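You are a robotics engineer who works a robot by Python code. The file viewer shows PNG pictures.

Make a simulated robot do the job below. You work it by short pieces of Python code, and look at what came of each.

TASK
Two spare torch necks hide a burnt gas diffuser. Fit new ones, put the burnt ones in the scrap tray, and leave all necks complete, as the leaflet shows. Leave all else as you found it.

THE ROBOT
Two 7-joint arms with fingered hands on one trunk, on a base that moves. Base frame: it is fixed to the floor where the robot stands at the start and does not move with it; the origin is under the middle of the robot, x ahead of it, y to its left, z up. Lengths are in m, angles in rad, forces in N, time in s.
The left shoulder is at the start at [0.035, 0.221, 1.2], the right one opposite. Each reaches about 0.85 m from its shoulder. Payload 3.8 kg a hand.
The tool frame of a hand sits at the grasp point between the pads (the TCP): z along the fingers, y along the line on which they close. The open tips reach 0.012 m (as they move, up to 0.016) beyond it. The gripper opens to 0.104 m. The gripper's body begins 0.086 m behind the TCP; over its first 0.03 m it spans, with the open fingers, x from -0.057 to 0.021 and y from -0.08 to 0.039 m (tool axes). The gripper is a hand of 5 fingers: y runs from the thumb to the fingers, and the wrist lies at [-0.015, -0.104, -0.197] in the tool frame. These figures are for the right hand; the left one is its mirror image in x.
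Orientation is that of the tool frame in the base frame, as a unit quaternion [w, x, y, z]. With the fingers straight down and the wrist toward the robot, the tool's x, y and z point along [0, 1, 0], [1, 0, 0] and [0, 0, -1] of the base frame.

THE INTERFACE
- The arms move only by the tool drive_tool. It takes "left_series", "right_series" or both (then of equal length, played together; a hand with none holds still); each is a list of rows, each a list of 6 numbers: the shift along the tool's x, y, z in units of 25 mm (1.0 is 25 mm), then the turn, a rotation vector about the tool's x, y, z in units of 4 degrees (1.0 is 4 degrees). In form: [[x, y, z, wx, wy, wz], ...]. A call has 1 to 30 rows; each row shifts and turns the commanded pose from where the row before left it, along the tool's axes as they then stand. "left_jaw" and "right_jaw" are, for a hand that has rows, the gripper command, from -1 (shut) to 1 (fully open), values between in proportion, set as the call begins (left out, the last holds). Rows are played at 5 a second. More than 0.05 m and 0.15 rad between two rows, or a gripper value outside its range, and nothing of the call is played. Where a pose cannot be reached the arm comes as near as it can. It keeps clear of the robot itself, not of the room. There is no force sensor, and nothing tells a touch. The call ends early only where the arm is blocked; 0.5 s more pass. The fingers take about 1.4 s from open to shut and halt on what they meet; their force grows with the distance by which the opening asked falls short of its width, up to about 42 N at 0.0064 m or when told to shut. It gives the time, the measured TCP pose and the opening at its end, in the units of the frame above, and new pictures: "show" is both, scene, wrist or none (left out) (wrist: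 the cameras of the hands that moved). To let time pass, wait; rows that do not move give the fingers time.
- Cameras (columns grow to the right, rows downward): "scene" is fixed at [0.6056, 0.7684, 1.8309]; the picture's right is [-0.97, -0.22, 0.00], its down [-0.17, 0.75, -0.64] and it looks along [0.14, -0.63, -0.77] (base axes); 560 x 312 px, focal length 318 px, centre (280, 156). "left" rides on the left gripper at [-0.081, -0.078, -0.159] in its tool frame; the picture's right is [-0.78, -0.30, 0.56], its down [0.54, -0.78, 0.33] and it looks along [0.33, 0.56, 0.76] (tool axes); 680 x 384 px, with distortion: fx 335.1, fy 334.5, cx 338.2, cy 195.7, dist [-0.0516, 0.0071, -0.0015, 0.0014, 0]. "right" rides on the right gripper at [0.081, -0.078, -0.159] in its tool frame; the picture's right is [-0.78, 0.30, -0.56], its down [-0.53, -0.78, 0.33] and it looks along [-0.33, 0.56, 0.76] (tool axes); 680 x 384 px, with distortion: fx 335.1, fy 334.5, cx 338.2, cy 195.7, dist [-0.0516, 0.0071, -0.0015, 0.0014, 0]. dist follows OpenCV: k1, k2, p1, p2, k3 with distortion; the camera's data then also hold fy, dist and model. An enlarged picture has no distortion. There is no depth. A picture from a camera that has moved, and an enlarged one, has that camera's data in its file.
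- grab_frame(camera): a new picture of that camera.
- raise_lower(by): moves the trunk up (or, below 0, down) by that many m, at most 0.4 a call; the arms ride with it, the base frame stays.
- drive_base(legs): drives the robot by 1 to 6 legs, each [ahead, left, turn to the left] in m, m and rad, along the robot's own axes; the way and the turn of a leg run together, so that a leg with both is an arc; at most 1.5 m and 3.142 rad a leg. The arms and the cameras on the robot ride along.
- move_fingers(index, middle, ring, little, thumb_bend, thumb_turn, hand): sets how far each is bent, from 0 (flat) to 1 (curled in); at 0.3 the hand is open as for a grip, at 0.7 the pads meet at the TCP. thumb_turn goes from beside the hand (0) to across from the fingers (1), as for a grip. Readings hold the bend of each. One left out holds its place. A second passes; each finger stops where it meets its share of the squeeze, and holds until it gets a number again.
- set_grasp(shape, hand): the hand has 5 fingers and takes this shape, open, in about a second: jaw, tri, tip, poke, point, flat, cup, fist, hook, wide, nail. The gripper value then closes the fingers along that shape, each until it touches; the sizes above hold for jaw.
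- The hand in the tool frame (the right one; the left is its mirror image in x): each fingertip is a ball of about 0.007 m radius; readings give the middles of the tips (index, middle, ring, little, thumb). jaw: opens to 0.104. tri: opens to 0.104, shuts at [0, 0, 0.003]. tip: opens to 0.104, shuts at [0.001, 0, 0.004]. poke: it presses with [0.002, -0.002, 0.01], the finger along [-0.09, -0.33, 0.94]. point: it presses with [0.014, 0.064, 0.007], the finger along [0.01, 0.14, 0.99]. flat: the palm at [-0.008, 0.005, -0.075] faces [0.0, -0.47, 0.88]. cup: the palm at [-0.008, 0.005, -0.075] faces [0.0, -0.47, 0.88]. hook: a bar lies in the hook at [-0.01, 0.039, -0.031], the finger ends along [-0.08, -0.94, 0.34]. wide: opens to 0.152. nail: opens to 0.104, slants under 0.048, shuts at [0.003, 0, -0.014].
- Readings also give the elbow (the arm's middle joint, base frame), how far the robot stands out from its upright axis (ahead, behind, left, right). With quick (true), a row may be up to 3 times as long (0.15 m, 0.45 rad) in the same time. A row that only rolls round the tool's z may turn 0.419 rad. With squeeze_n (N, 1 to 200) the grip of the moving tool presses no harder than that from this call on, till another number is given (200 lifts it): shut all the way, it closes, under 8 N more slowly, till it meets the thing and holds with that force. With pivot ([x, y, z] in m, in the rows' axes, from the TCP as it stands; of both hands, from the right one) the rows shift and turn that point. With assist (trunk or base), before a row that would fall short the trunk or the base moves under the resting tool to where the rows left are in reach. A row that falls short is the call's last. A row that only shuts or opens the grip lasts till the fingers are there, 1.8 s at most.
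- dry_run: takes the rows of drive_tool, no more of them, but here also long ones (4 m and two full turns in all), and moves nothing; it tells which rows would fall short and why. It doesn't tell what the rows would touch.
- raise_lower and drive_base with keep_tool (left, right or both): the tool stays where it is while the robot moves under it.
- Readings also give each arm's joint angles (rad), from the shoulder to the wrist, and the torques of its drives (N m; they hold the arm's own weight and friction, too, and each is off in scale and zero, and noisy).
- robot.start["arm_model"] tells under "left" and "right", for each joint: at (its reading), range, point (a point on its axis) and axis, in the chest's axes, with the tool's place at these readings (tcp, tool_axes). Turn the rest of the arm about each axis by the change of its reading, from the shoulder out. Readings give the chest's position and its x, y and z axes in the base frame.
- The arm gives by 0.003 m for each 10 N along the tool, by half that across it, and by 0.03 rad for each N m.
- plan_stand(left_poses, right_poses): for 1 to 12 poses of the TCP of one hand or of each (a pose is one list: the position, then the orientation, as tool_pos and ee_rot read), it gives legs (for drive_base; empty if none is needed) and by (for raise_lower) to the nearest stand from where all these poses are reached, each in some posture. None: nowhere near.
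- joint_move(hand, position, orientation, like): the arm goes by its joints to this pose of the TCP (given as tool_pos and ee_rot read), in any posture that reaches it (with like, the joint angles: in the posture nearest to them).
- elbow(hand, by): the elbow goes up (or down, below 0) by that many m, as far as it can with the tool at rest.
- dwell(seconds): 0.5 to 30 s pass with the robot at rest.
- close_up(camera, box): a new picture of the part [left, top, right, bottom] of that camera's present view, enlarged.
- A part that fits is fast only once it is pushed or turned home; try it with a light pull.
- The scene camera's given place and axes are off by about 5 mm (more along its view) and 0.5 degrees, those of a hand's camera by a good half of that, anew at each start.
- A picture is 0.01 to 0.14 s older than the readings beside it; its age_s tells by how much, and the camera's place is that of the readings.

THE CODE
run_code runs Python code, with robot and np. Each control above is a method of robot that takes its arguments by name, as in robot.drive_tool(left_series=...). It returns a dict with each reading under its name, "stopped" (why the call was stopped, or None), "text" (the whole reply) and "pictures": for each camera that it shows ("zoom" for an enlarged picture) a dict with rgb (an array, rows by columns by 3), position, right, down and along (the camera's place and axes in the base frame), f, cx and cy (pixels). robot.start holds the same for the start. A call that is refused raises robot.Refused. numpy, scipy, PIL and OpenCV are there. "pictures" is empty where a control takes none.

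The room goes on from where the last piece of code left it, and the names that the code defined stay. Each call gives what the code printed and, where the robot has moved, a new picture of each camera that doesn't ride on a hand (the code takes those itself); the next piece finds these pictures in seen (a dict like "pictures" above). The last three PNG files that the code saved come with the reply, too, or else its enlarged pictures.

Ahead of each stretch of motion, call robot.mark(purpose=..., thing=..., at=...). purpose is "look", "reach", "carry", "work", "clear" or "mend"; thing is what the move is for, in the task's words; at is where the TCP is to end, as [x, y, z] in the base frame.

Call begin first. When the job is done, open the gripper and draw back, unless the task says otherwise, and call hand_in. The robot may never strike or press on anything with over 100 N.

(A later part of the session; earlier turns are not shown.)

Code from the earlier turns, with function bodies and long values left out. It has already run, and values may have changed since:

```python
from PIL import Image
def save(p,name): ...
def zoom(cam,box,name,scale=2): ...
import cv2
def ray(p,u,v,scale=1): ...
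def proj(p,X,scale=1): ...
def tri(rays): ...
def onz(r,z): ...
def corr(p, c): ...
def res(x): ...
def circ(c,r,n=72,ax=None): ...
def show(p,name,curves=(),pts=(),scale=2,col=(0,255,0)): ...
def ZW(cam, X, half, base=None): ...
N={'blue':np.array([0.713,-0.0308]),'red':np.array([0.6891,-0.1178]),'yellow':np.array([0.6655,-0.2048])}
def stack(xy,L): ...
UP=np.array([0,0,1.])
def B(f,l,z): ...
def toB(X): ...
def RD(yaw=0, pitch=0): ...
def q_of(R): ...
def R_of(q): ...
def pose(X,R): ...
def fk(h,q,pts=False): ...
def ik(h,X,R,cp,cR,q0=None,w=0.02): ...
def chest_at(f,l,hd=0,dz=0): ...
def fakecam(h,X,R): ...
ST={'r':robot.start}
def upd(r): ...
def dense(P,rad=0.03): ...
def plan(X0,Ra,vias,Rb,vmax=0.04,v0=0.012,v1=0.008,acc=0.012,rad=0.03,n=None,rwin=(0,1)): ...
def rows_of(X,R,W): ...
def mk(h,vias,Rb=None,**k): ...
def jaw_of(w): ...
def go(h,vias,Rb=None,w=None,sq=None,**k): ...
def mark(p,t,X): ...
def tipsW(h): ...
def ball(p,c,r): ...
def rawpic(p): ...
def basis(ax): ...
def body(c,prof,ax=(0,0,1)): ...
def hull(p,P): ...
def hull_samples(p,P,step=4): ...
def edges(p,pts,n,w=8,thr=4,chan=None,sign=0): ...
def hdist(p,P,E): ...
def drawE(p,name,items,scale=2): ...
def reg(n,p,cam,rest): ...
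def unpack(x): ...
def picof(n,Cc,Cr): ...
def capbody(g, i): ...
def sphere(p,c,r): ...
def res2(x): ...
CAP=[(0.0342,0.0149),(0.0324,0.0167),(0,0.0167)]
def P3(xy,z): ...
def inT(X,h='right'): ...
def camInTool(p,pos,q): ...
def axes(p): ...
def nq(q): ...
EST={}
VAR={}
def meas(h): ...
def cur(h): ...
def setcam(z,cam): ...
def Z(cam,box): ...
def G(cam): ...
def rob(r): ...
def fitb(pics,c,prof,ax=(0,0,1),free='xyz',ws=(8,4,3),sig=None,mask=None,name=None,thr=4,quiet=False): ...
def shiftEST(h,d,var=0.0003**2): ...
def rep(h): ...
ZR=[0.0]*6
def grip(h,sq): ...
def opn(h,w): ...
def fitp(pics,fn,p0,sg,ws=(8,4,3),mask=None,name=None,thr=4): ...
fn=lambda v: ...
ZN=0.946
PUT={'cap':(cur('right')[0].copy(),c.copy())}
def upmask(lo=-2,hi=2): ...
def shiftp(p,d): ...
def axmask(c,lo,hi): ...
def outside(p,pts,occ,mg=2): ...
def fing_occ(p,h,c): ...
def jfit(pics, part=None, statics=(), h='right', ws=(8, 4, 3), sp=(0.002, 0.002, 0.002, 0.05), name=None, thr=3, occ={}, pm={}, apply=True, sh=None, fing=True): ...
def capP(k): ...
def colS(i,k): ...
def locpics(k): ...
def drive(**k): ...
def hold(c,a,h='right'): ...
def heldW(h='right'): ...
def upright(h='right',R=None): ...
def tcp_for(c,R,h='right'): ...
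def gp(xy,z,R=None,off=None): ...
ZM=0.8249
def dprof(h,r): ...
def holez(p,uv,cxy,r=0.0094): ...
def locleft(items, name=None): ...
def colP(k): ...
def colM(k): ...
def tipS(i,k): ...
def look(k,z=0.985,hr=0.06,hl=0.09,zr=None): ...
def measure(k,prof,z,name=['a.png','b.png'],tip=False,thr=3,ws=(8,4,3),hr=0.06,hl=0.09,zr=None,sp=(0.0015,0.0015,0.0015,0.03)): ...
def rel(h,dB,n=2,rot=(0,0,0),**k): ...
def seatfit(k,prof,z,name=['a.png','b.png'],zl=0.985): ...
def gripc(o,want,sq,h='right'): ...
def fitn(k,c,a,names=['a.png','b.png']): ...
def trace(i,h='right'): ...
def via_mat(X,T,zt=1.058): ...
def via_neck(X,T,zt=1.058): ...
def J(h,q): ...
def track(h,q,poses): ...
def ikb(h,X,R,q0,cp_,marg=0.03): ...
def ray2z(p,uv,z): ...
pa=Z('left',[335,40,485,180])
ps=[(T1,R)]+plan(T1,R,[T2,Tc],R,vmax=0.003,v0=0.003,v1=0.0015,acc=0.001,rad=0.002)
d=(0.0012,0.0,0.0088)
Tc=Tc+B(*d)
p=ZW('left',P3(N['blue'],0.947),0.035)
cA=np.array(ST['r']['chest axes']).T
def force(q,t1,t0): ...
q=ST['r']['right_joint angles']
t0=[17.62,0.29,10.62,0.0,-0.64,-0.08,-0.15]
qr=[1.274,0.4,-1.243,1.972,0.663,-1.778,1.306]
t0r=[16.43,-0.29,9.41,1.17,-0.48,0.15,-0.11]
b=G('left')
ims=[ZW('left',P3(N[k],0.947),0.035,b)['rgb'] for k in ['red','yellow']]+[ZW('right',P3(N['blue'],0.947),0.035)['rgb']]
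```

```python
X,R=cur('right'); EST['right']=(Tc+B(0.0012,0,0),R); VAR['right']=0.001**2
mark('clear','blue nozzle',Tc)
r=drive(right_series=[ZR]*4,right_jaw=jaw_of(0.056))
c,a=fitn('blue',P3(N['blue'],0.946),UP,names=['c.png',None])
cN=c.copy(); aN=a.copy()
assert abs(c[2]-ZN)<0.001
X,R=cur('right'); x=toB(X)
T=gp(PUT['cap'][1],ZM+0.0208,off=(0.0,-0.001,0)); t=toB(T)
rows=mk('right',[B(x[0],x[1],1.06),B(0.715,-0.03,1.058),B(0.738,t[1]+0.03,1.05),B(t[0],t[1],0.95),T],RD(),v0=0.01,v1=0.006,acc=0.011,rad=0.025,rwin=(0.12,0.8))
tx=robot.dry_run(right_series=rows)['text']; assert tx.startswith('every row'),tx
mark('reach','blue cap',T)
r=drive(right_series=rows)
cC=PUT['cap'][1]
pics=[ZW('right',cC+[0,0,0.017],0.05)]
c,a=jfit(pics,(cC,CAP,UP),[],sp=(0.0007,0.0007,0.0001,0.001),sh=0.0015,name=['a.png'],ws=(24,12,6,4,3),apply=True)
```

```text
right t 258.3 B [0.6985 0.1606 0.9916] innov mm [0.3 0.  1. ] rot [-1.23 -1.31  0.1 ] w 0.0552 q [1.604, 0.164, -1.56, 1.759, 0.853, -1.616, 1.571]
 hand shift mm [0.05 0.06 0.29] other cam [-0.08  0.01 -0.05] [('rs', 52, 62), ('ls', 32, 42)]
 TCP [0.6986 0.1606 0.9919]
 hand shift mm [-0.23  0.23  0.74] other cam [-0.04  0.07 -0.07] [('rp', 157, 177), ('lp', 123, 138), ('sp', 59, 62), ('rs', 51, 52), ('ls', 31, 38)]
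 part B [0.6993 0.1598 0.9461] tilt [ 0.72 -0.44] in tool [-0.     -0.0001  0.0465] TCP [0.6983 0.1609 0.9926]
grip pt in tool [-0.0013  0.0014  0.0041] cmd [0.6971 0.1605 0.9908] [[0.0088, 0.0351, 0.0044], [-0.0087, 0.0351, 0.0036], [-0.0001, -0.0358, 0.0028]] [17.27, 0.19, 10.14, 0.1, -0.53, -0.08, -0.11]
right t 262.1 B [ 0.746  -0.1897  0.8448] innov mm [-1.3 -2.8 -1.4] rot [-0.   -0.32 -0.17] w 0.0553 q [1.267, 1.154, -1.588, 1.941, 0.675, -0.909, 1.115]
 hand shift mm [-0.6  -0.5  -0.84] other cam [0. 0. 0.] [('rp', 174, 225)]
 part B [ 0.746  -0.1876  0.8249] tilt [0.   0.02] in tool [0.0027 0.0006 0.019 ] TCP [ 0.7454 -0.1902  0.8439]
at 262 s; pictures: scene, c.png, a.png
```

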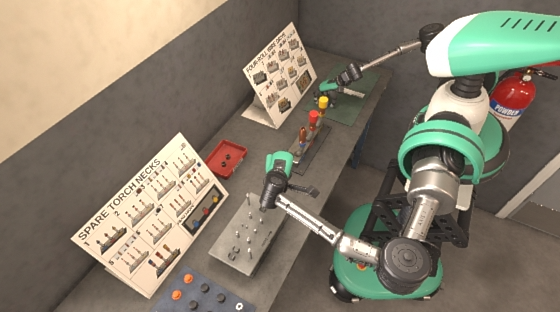

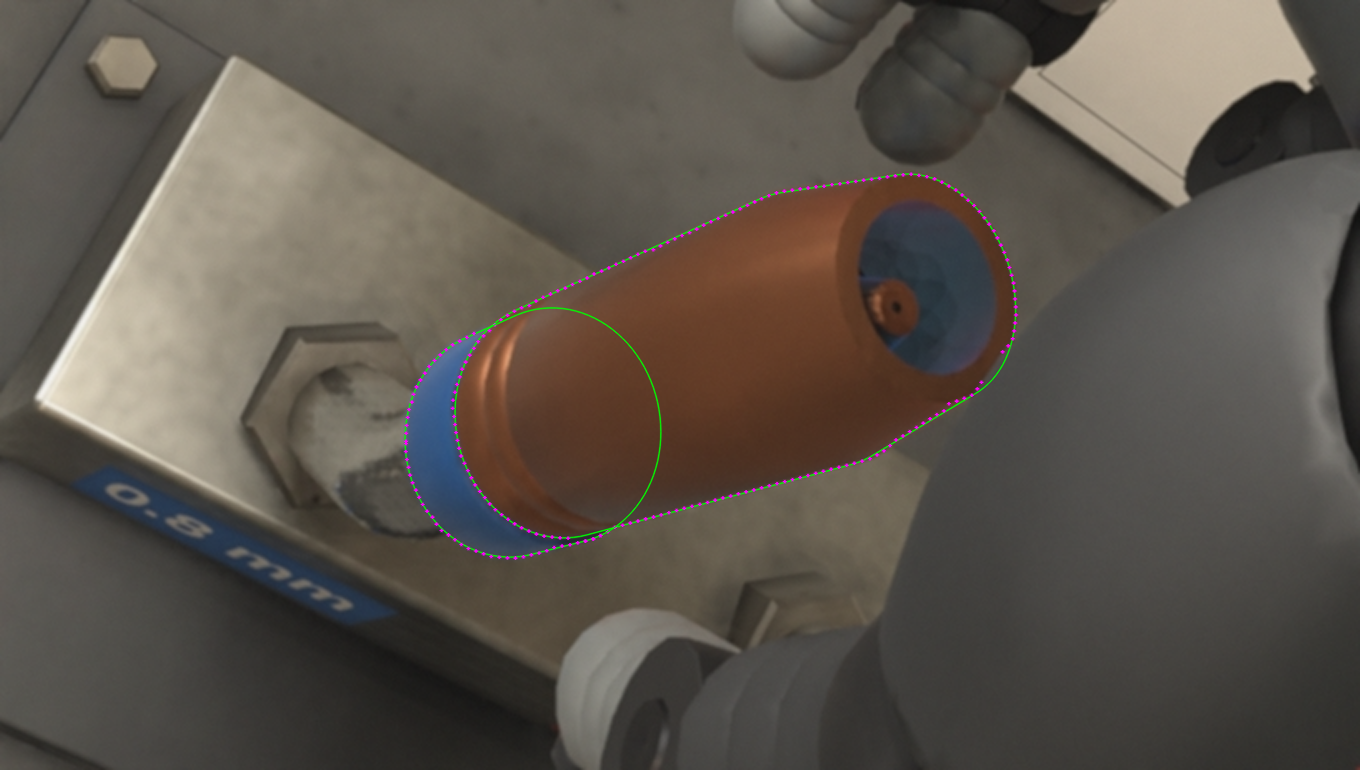

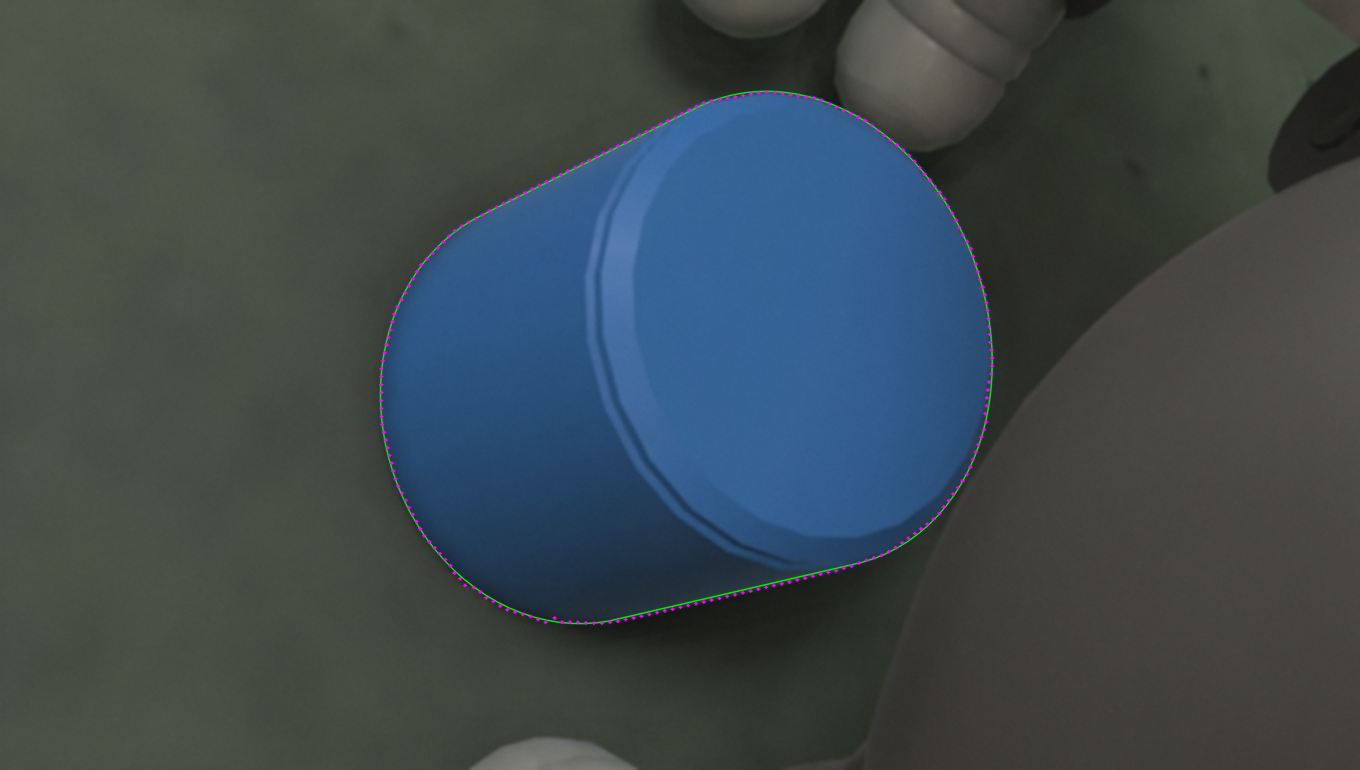

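```python
X,R=cur('right'); T=c-R@np.array([0.0,-0.001,0.0205])
mark('reach','blue cap',T)
r=go('right',[T],R,n=1)
r=grip('right',20)
pics=[ZW('right',c+[0,0,0.017],0.05)]
c,a=jfit(pics,(c,CAP,UP),[],sp=(0.001,0.001,0.0003,0.02),sh=0.0005,name=['c.png'],ws=(20,10,5,3),apply=False); hold(c,a)
Ru=upright(); T=tcp_for(P3(N['blue'],1.019)+B(0.0,0,0),Ru)
rows=mk('right',via_neck(cur('right')[0],T,zt=1.064),Ru,v0=0.008,v1=0.006)
tx=robot.dry_run(right_series=rows)['text']; assert tx.startswith('every row'),tx
mark('carry','blue cap',T)
r=drive(right_series=rows)
VAR['right']=0.0015**2
c,a=measure('blue',CAP,1.0,hr=0.07,hl=0.11,zr=0.99,ws=(16,8,4,3))
```

```text
right t 262.6 B [ 0.7472 -0.1875  0.8457] innov mm [ 0.8 -0.   0.9] rot [-0.02 -0.33 -0.17] w 0.0553 q [1.269, 1.145, -1.585, 1.936, 0.679, -0.916, 1.115]
right t 264.3 B [ 0.7474 -0.1876  0.8458] innov mm [ 0.6 -0.4  0.7] rot [-0.03 -0.34 -0.16] w 0.027 q [1.269, 1.145, -1.585, 1.936, 0.677, -0.916, 1.115]
[[0.008, 0.0181, 0.0041], [-0.0094, 0.0186, 0.0037], [0.0001, -0.0231, 0.0021]]
 hand shift mm [-0.14  0.09 -0.57] other cam [0. 0. 0.] [('rp', 152, 169)]
 part B [ 0.7466 -0.188   0.8251] tilt [-0.32  1.36] in tool [-0.0002 -0.0008  0.0207] TCP [ 0.7474 -0.1876  0.8458]
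right t 267.9 B [0.7013 0.1589 1.04  ] innov mm [ 2.4 -0.7  0.4] rot [0.41 1.3  0.07] w 0.0233 q [1.674, 0.187, -1.475, 1.751, 0.962, -1.628, 1.524]
 hand shift mm [1.78 0.87 1.19] other cam [-0.02  0.07  0.01] [('rp', 122, 144), ('lp', 66, 77), ('sp', 10, 39), ('rs', 50, 58), ('ls', 31, 42)]
 part B [0.7028 0.1603 1.0201] tilt [ 1.33 -2.14] in tool [ 0.0001 -0.0002  0.0211] TCP [0.7031 0.1598 1.0412]
 err mm [4.06 0.79] z 1.0201
at 268 s; pictures: scene, c.png, a.png, b.png
```

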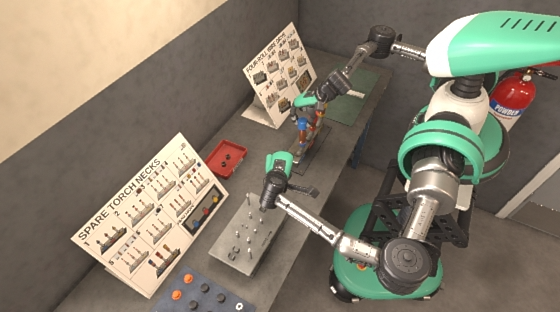

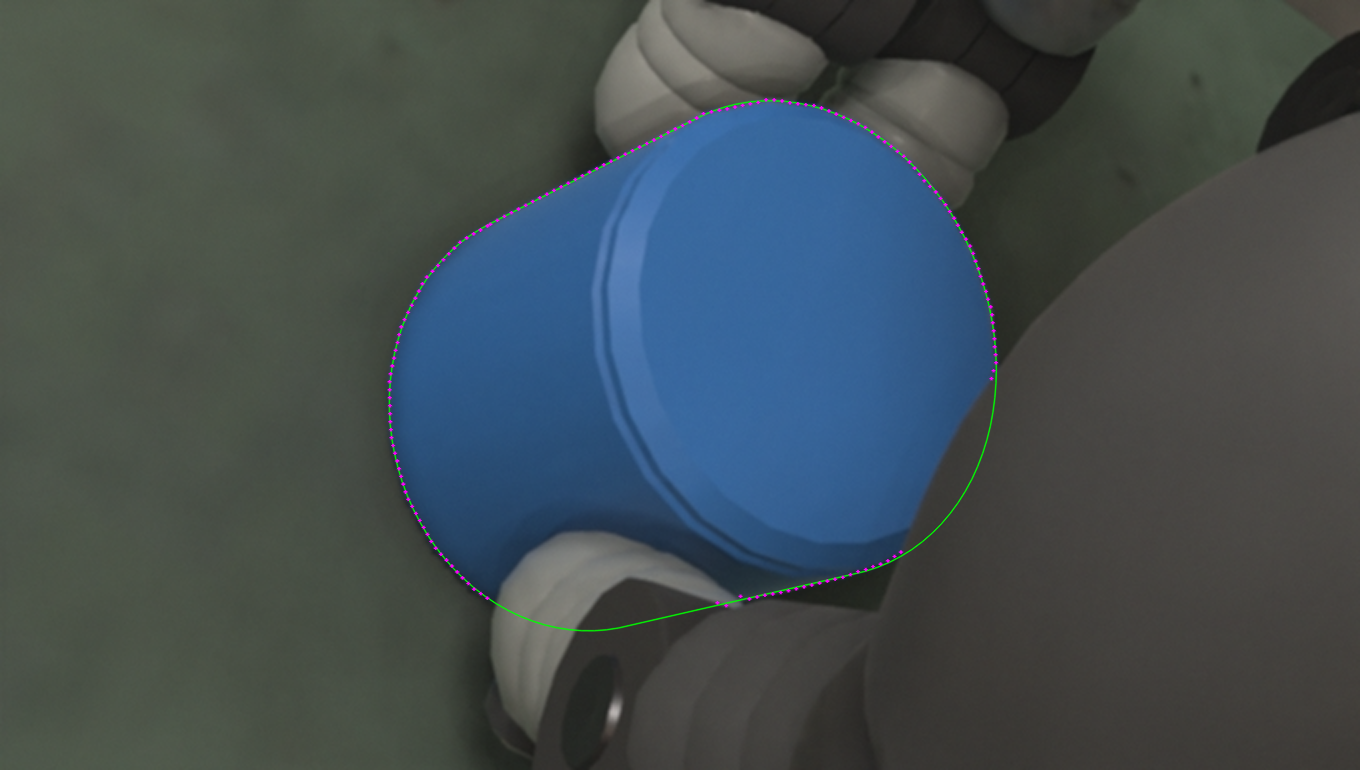

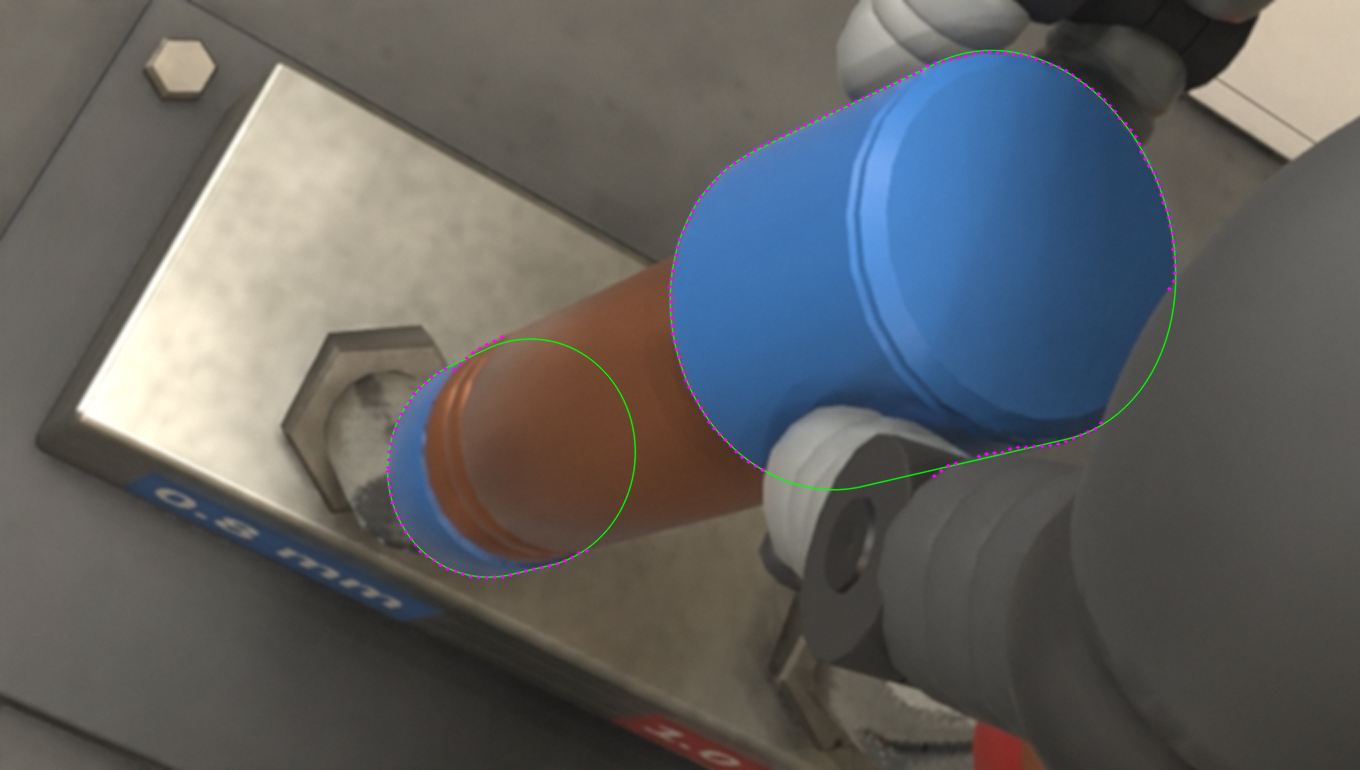

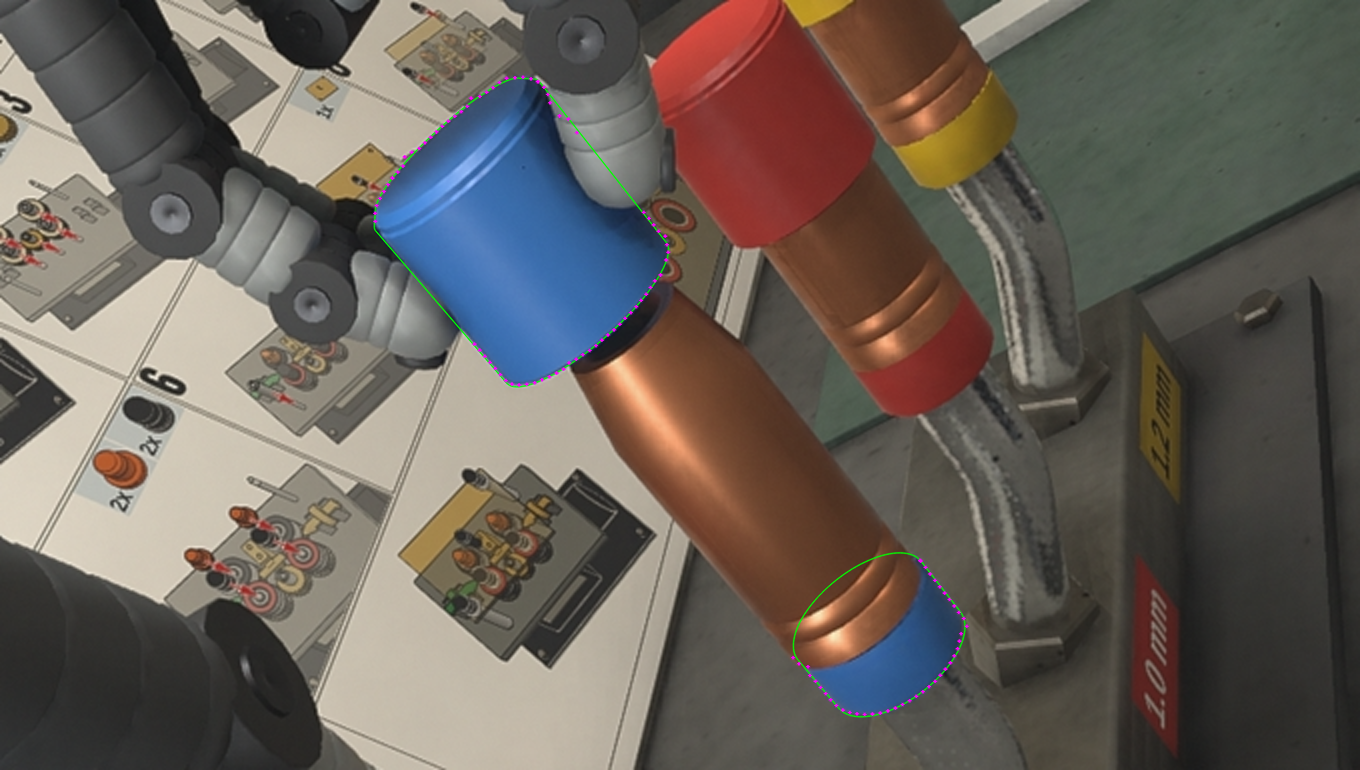

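```python
R=cur('right')[1]; Ru=upright(R=R)
T1=tcp_for(P3(N['blue'],1.0135)+B(0.0008,-0.0002,0),Ru); T2=tcp_for(P3(N['blue'],0.985)+B(0.0006,0,0),Ru); Tc=tcp_for(P3(N['blue'],0.9824-0.005)+B(-0.0004,0.0,0),Ru)
mark('work','blue cap',Tc)
r=go('right',[T1,T2,Tc],Ru,vmax=0.008,v0=0.004,v1=0.002,acc=0.002,rad=0.003,rwin=(0,0.3))
c,a=seatfit('blue',CAP,0.9824)
p=ZW('left',P3(N['blue'],0.947),0.035); show(p,'c.png')
```

```text
right t 269.8 B [0.6978 0.1598 0.9998] innov mm [-0.8  0.2  3.1] rot [-1.22 -0.96  0.12] w 0.0238 q [1.641, 0.168, -1.56, 1.765, 0.89, -1.613, 1.58]
 hand shift mm [0.32 0.33 1.9 ] other cam [-0.24 -0.15  0.05] [('rs', 52, 63), ('ls', 32, 42)]
 TCP [0.6981 0.1602 1.0017]
 hand shift mm [-0.38  0.42  1.4 ] other cam [-0.23 -0.06  0.02] [('rp', 106, 130), ('lp', 72, 78), ('sp', 38, 39), ('rs', 51, 61), ('ls', 34, 42)]
 part B [0.6984 0.1598 0.9824] tilt [-0.75 -0.41] in tool [-0.0005  0.0002  0.0207] TCP [0.6978 0.1606 1.0031]
 err mm [-0.34  0.24] cmd [0.6982 0.1598 0.9985] [12.95, -0.9, 7.41, 0.53, 0.57, 0.1, -0.2]
at 270 s; pictures: scene, a.png, b.png, c.png
```

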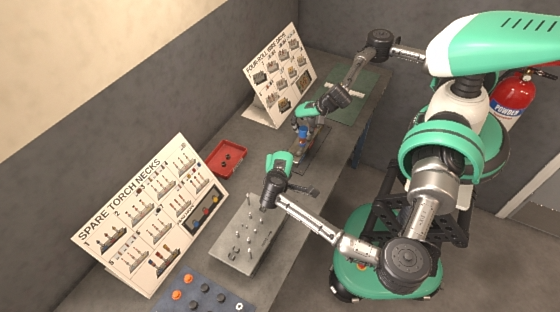

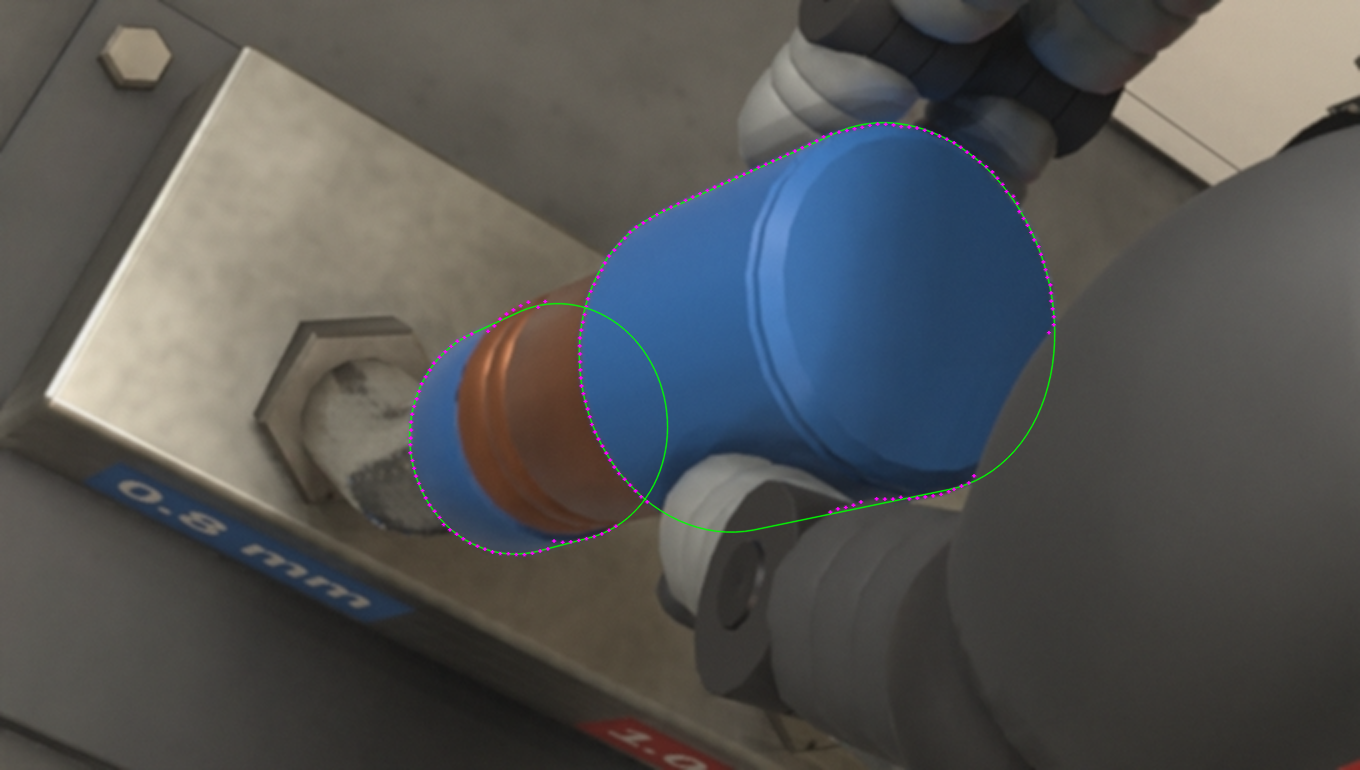

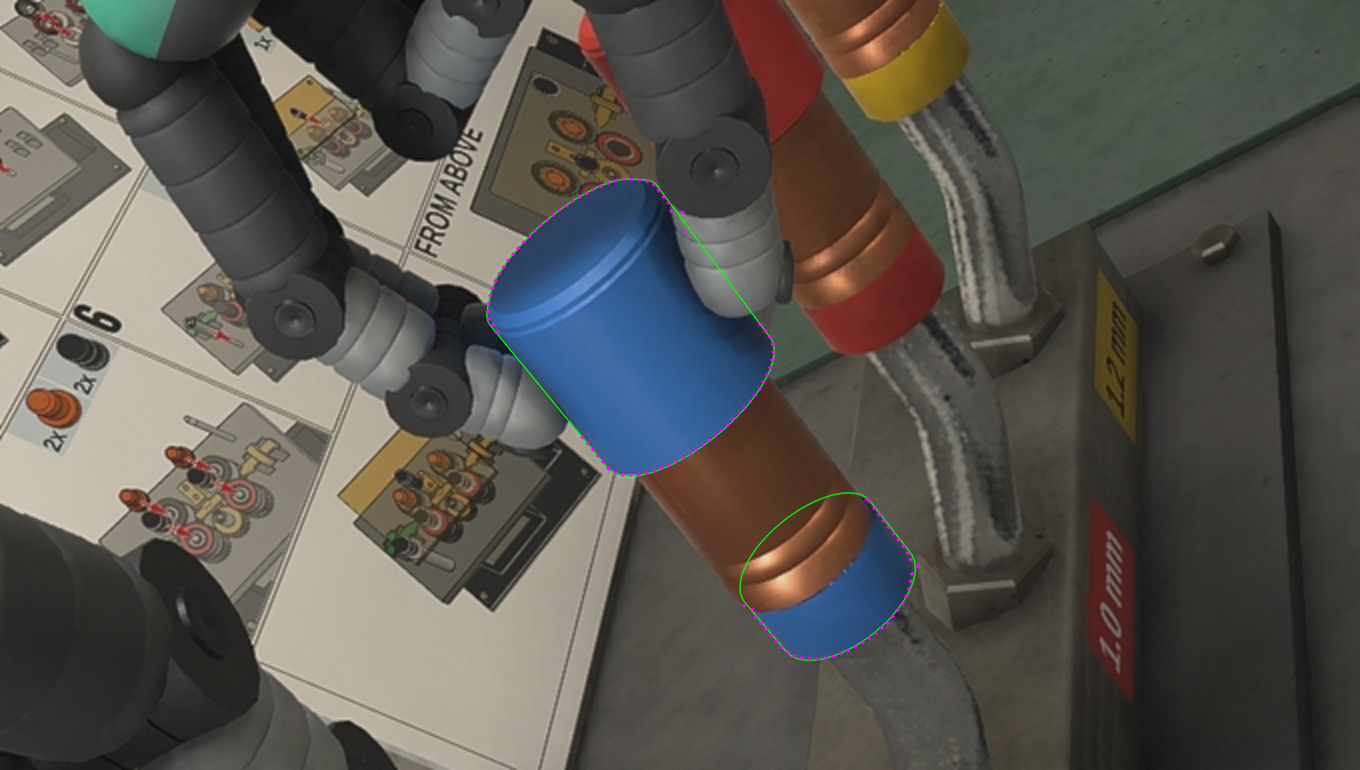

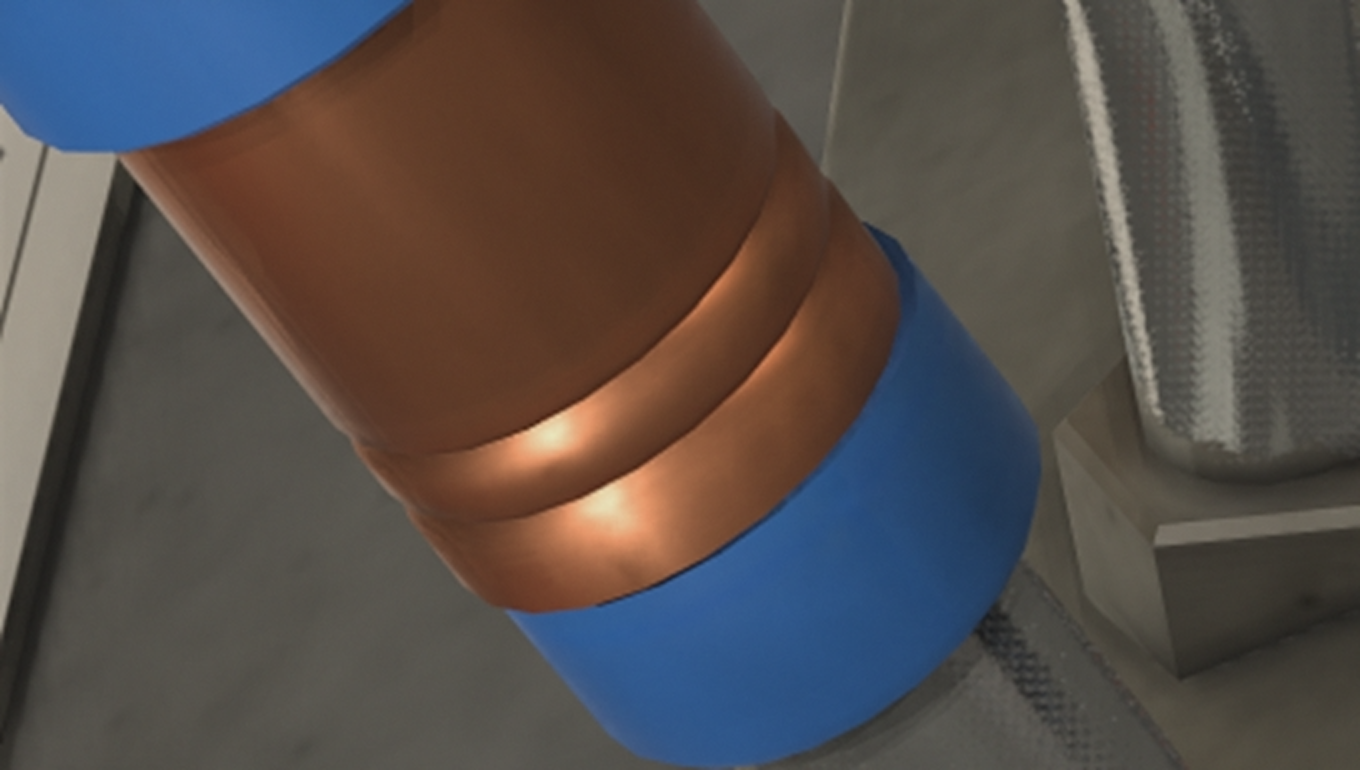

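```python
EST['right']=(Tc+B(-0.0006,0.0004,0),Ru); VAR['right']=0.001**2
mark('clear','blue cap',Tc+[0,0,0.004])
r=rel('right',(0,0,0.004),n=4,right_jaw=jaw_of(0.06))
X,R=cur('right'); x=toB(X)
TE=B(0.62,-0.10,1.10); RE=RD(0,12)
rows=mk('right',[B(x[0],x[1],1.07),TE],RE,v0=0.01,v1=0.008,acc=0.01,rad=0.03,rwin=(0.25,1))
tx=robot.dry_run(right_series=rows)['text']; print(tx[:200]); assert tx.startswith('every row')
mark('clear','torch necks',TE)
r=drive(right_series=rows,left_series=[ZR]*len(rows),right_jaw=1,left_jaw=1)
pa=Z('left',[325,30,495,190]); ps=ZW('scene',P3(N['red'],0.96),0.2)
show(pa,'a.png'); show(ps,'b.png'); show(G('scene'),'c.png')
for k in ['blue','red','yellow']:
    fitb([pa,ps],P3(N[k],0.9824),CAP,free='xyzt',ws=(8,4,3))
```

```text
right t 272.0 B [0.6967 0.1594 1.0027] innov mm [-1.2 -1.   0.3] rot [-0.89 -0.9   0.05] w 0.0596 q [1.641, 0.169, -1.559, 1.77, 0.894, -1.614, 1.578]
right hand would fall short: row 9, 10, 11 (row 9: joint 4 at its end (1 is at the shoulder); short by 0.015 m and 0.017 rad; the last pose is in reach with the trunk moved by -0.15 m; with assist the
Traceback (most recent call last):
  File "code145", line 8, in <module>
    tx=robot.dry_run(right_series=rows)['text']; print(tx[:200]); assert tx.startswith('every row')
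                                                                         ~~~~~~~~~~~~~^^^^^^^^^^^^^
AssertionError
at 272 s; pictures: scene
```

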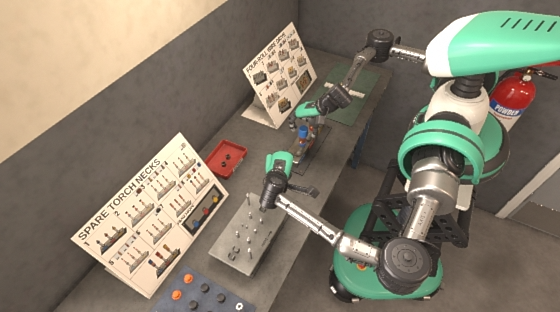

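```python
X,R=cur('right'); x=toB(X)
TE=B(0.67,-0.17,1.10); RE=RD(0,0)
rows=mk('right',[B(x[0],x[1],1.075),TE],RE,v0=0.01,v1=0.008,acc=0.01,rad=0.03,rwin=(0.25,1))
tx=robot.dry_run(right_series=rows)['text']; print(tx[:200]); assert tx.startswith('every row')
mark('clear','torch necks',TE)
r=drive(right_series=rows,left_series=[ZR]*len(rows),right_jaw=1,left_jaw=1)
pa=Z('left',[325,30,495,190]); ps=ZW('scene',P3(N['red'],0.96),0.2)
show(pa,'a.png'); show(ps,'b.png'); show(G('scene'),'c.png')
for k in ['blue','red','yellow']:
    fitb([pa,ps],P3(N[k],0.9824),CAP,free='xyzt',ws=(8,4,3))
```

```text
every row is in reach
right fingertips at the last pose, as now bent (base frame): [[0.638, -0.342, 1.096], [0.634, -0.358, 1.096], [0.587, -0.362, 1.155], [0.582, -0.372, 1.162], [0.563, -0.331, 1.09
left t 275.0 B [0.66   0.364  1.0303] innov mm [-0.9 -0.2  0.7] rot [-21.45 -14.36  69.01] w 0.0963 q [-0.866, 1.491, 0.89, 1.845, 2.527, -1.054, -1.332]
right t 275.0 B [ 0.6686 -0.1683  1.1007] innov mm [-1.9  2.3  1. ] rot [-0.39  0.1  -0.1 ] w 0.0978 q [1.635, 1.332, -1.204, 2.323, 1.258, -1.461, 0.979]
fit c [ 0.7158 -0.0295  0.9832] B [0.6983 0.16   0.9832] tilt(f,l)deg [-0.8  -0.62] dr -0.0 inl [(74, 76), (49, 51)]
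fit c [ 0.692  -0.1153  0.9833] B [0.698  0.071  0.9833] tilt(f,l)deg [ 0.28 -0.79] dr 0.0 inl [(56, 67), (46, 49)]
fit c [ 0.6675 -0.2031  0.9832] B [ 0.6975 -0.0201  0.9832] tilt(f,l)deg [ 0.04 -0.54] dr 0.0 inl [(54, 57), (48, 48)]
at 277 s; pictures: scene, a.png, b.png, c.png
```

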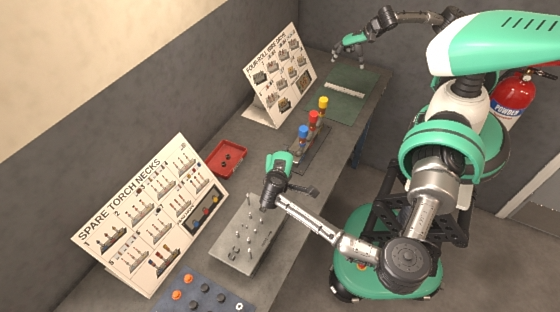

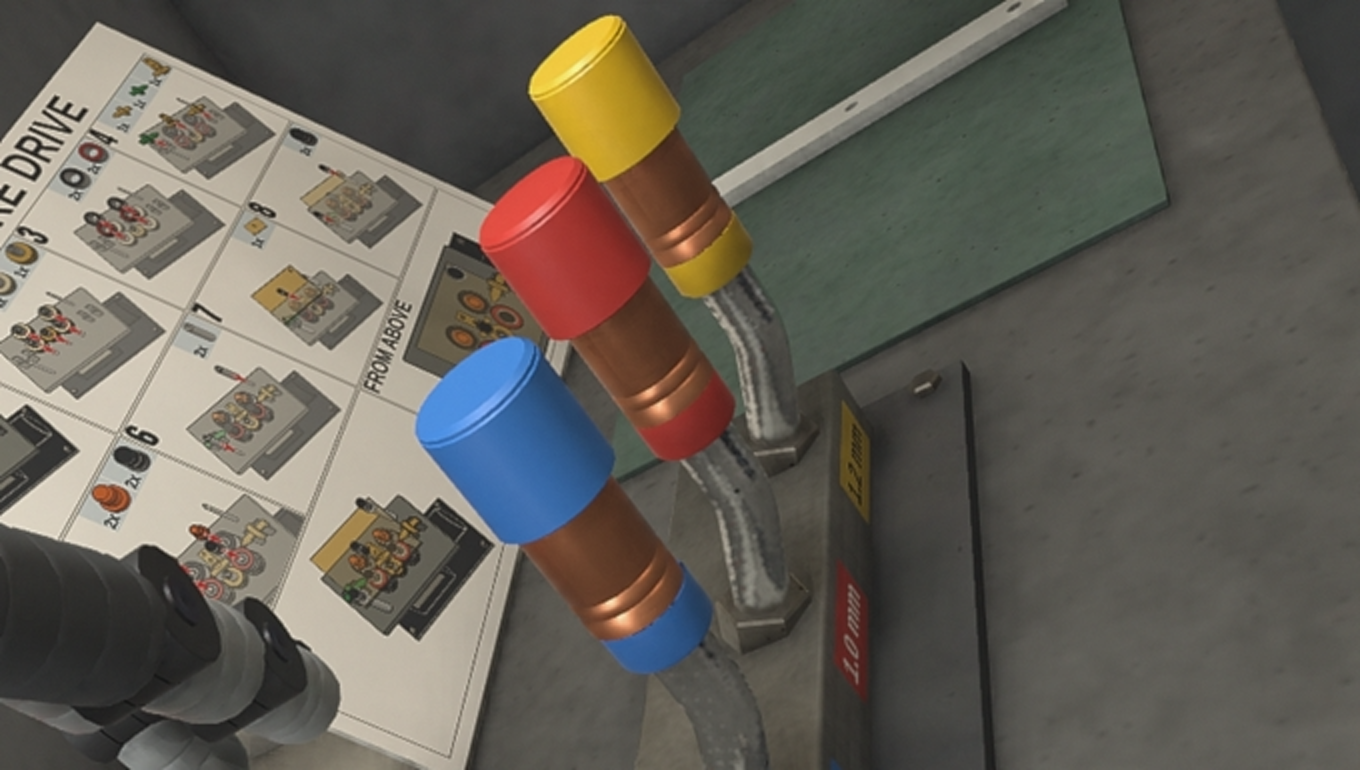

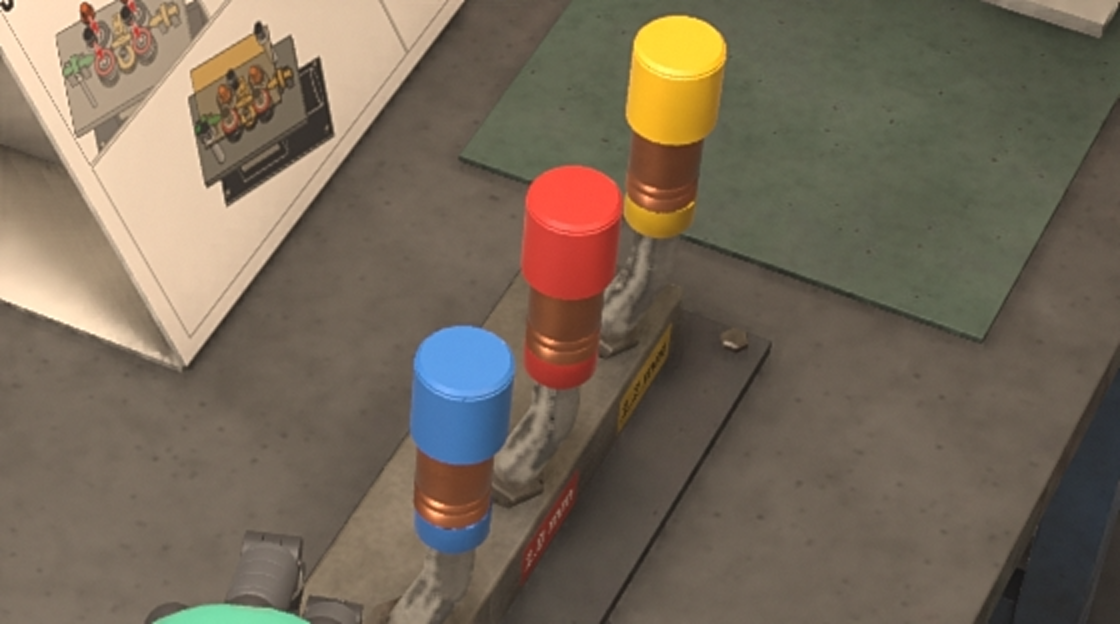

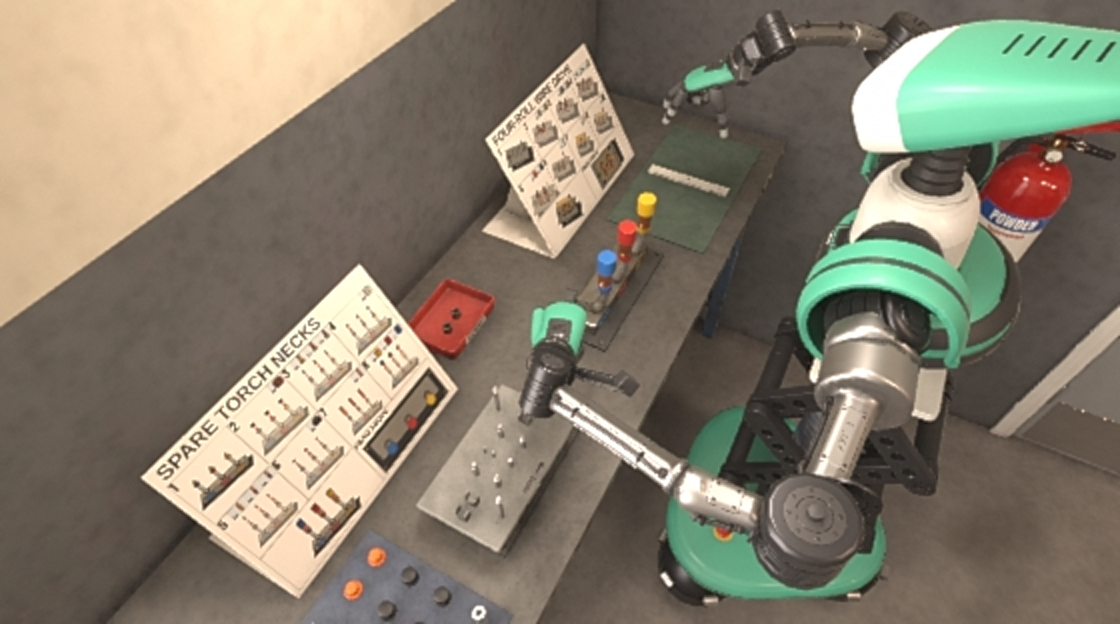

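```python
s0=robot.start['pictures']['scene']['rgb']; s1=G('scene')['rgb']
Image.fromarray(np.vstack([cv2.resize(i[:, 60:420],None,fx=2.6,fy=2.6,interpolation=cv2.INTER_CUBIC) for i in (s0,s1)])).save('a.png')
show(Z('scene',[60,125,240,305]),'b.png',scale=3)
show(ZW('scene',B(0.97,0.3,0.83),0.12),'c.png')
```

```text
at 281 s; pictures: a.png, b.png, c.png
```

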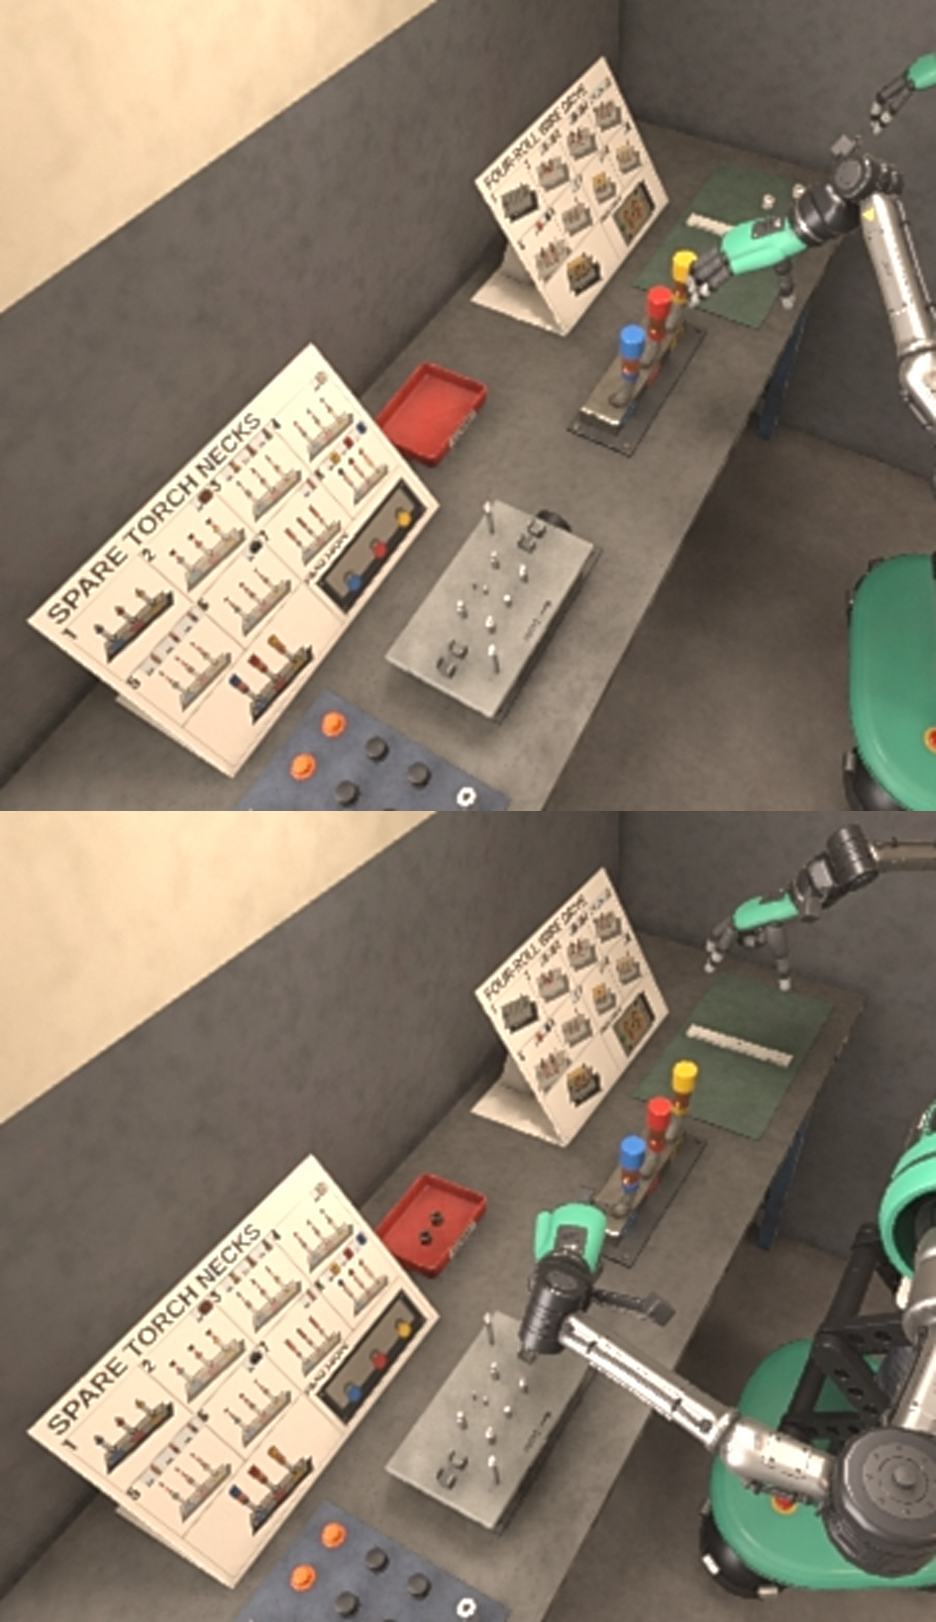

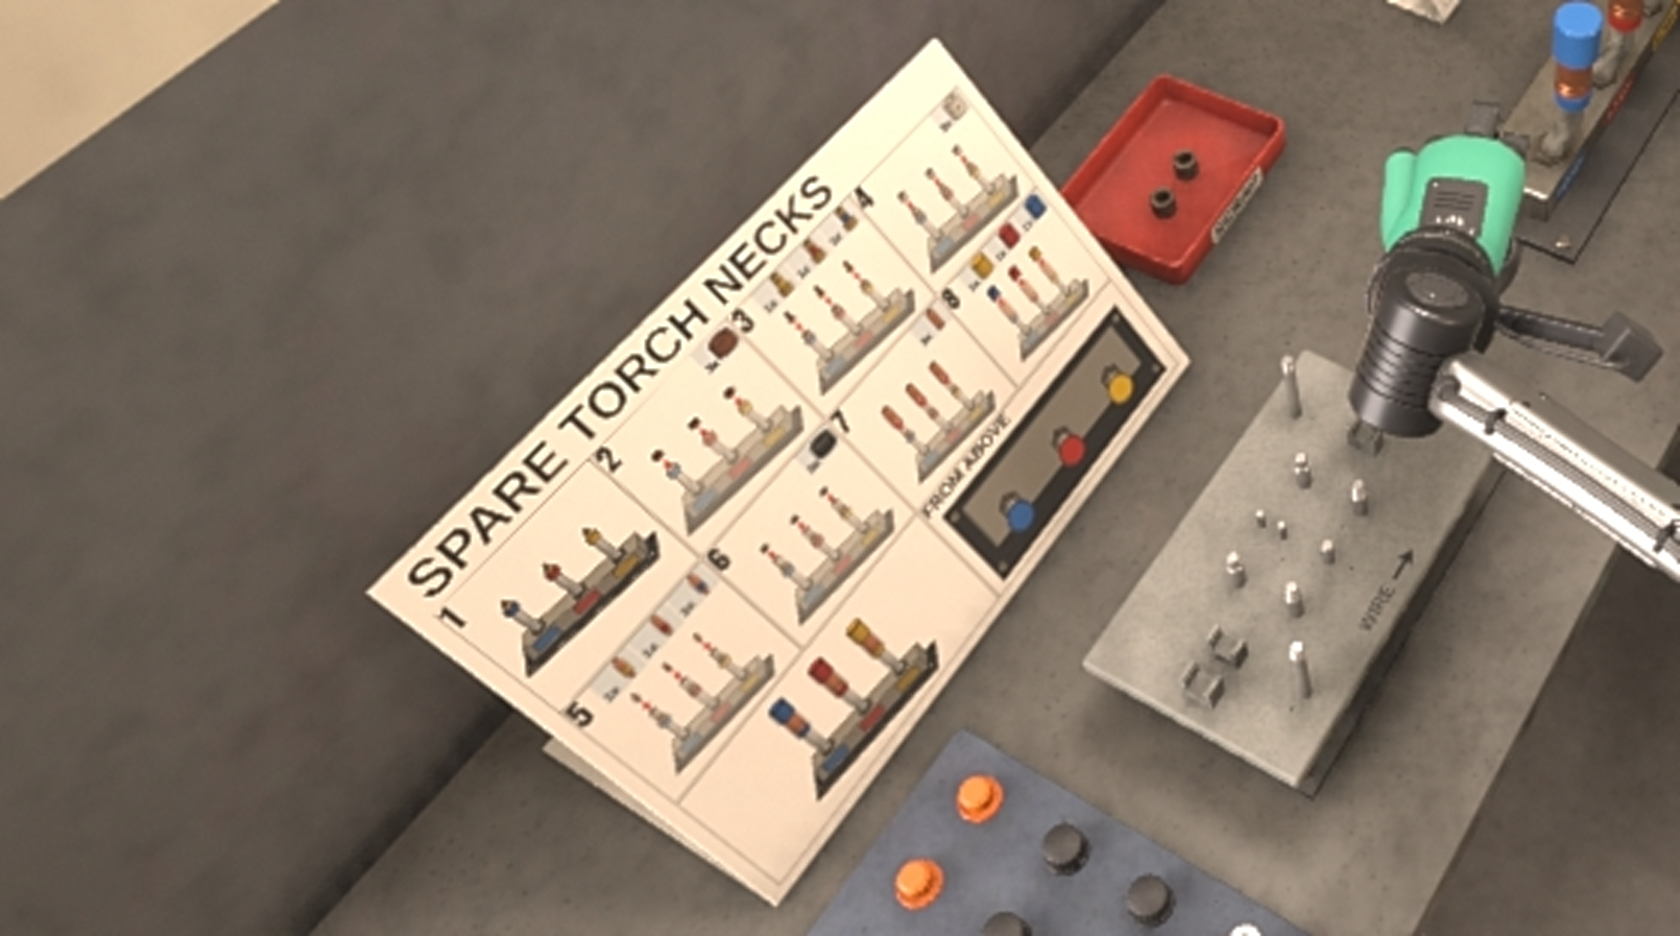

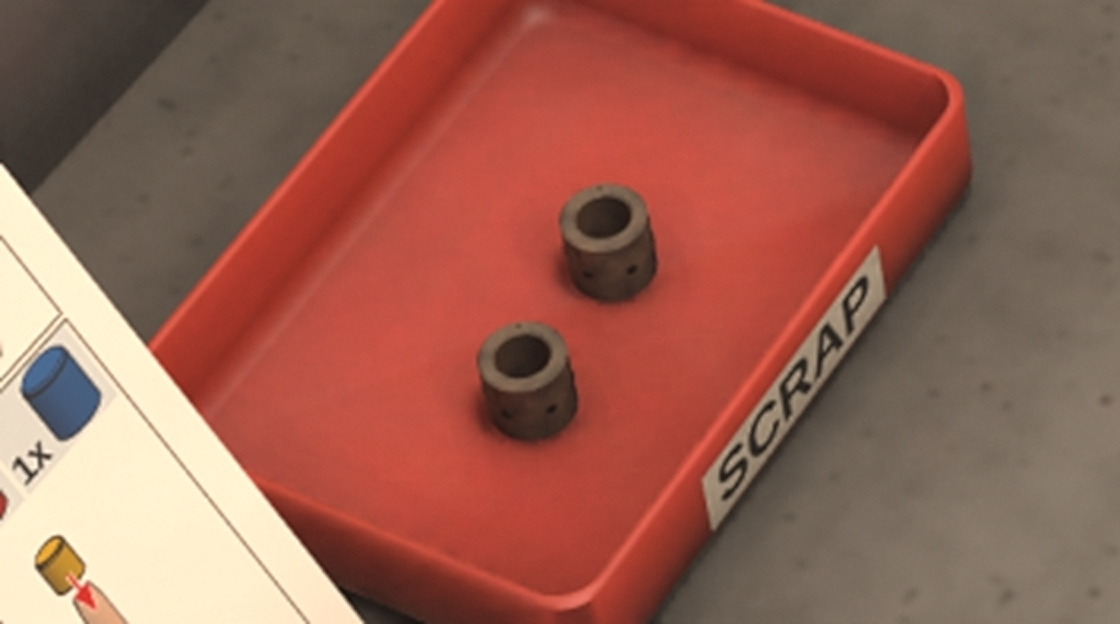

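Request:
hand_in()

```text
Handed in.
```

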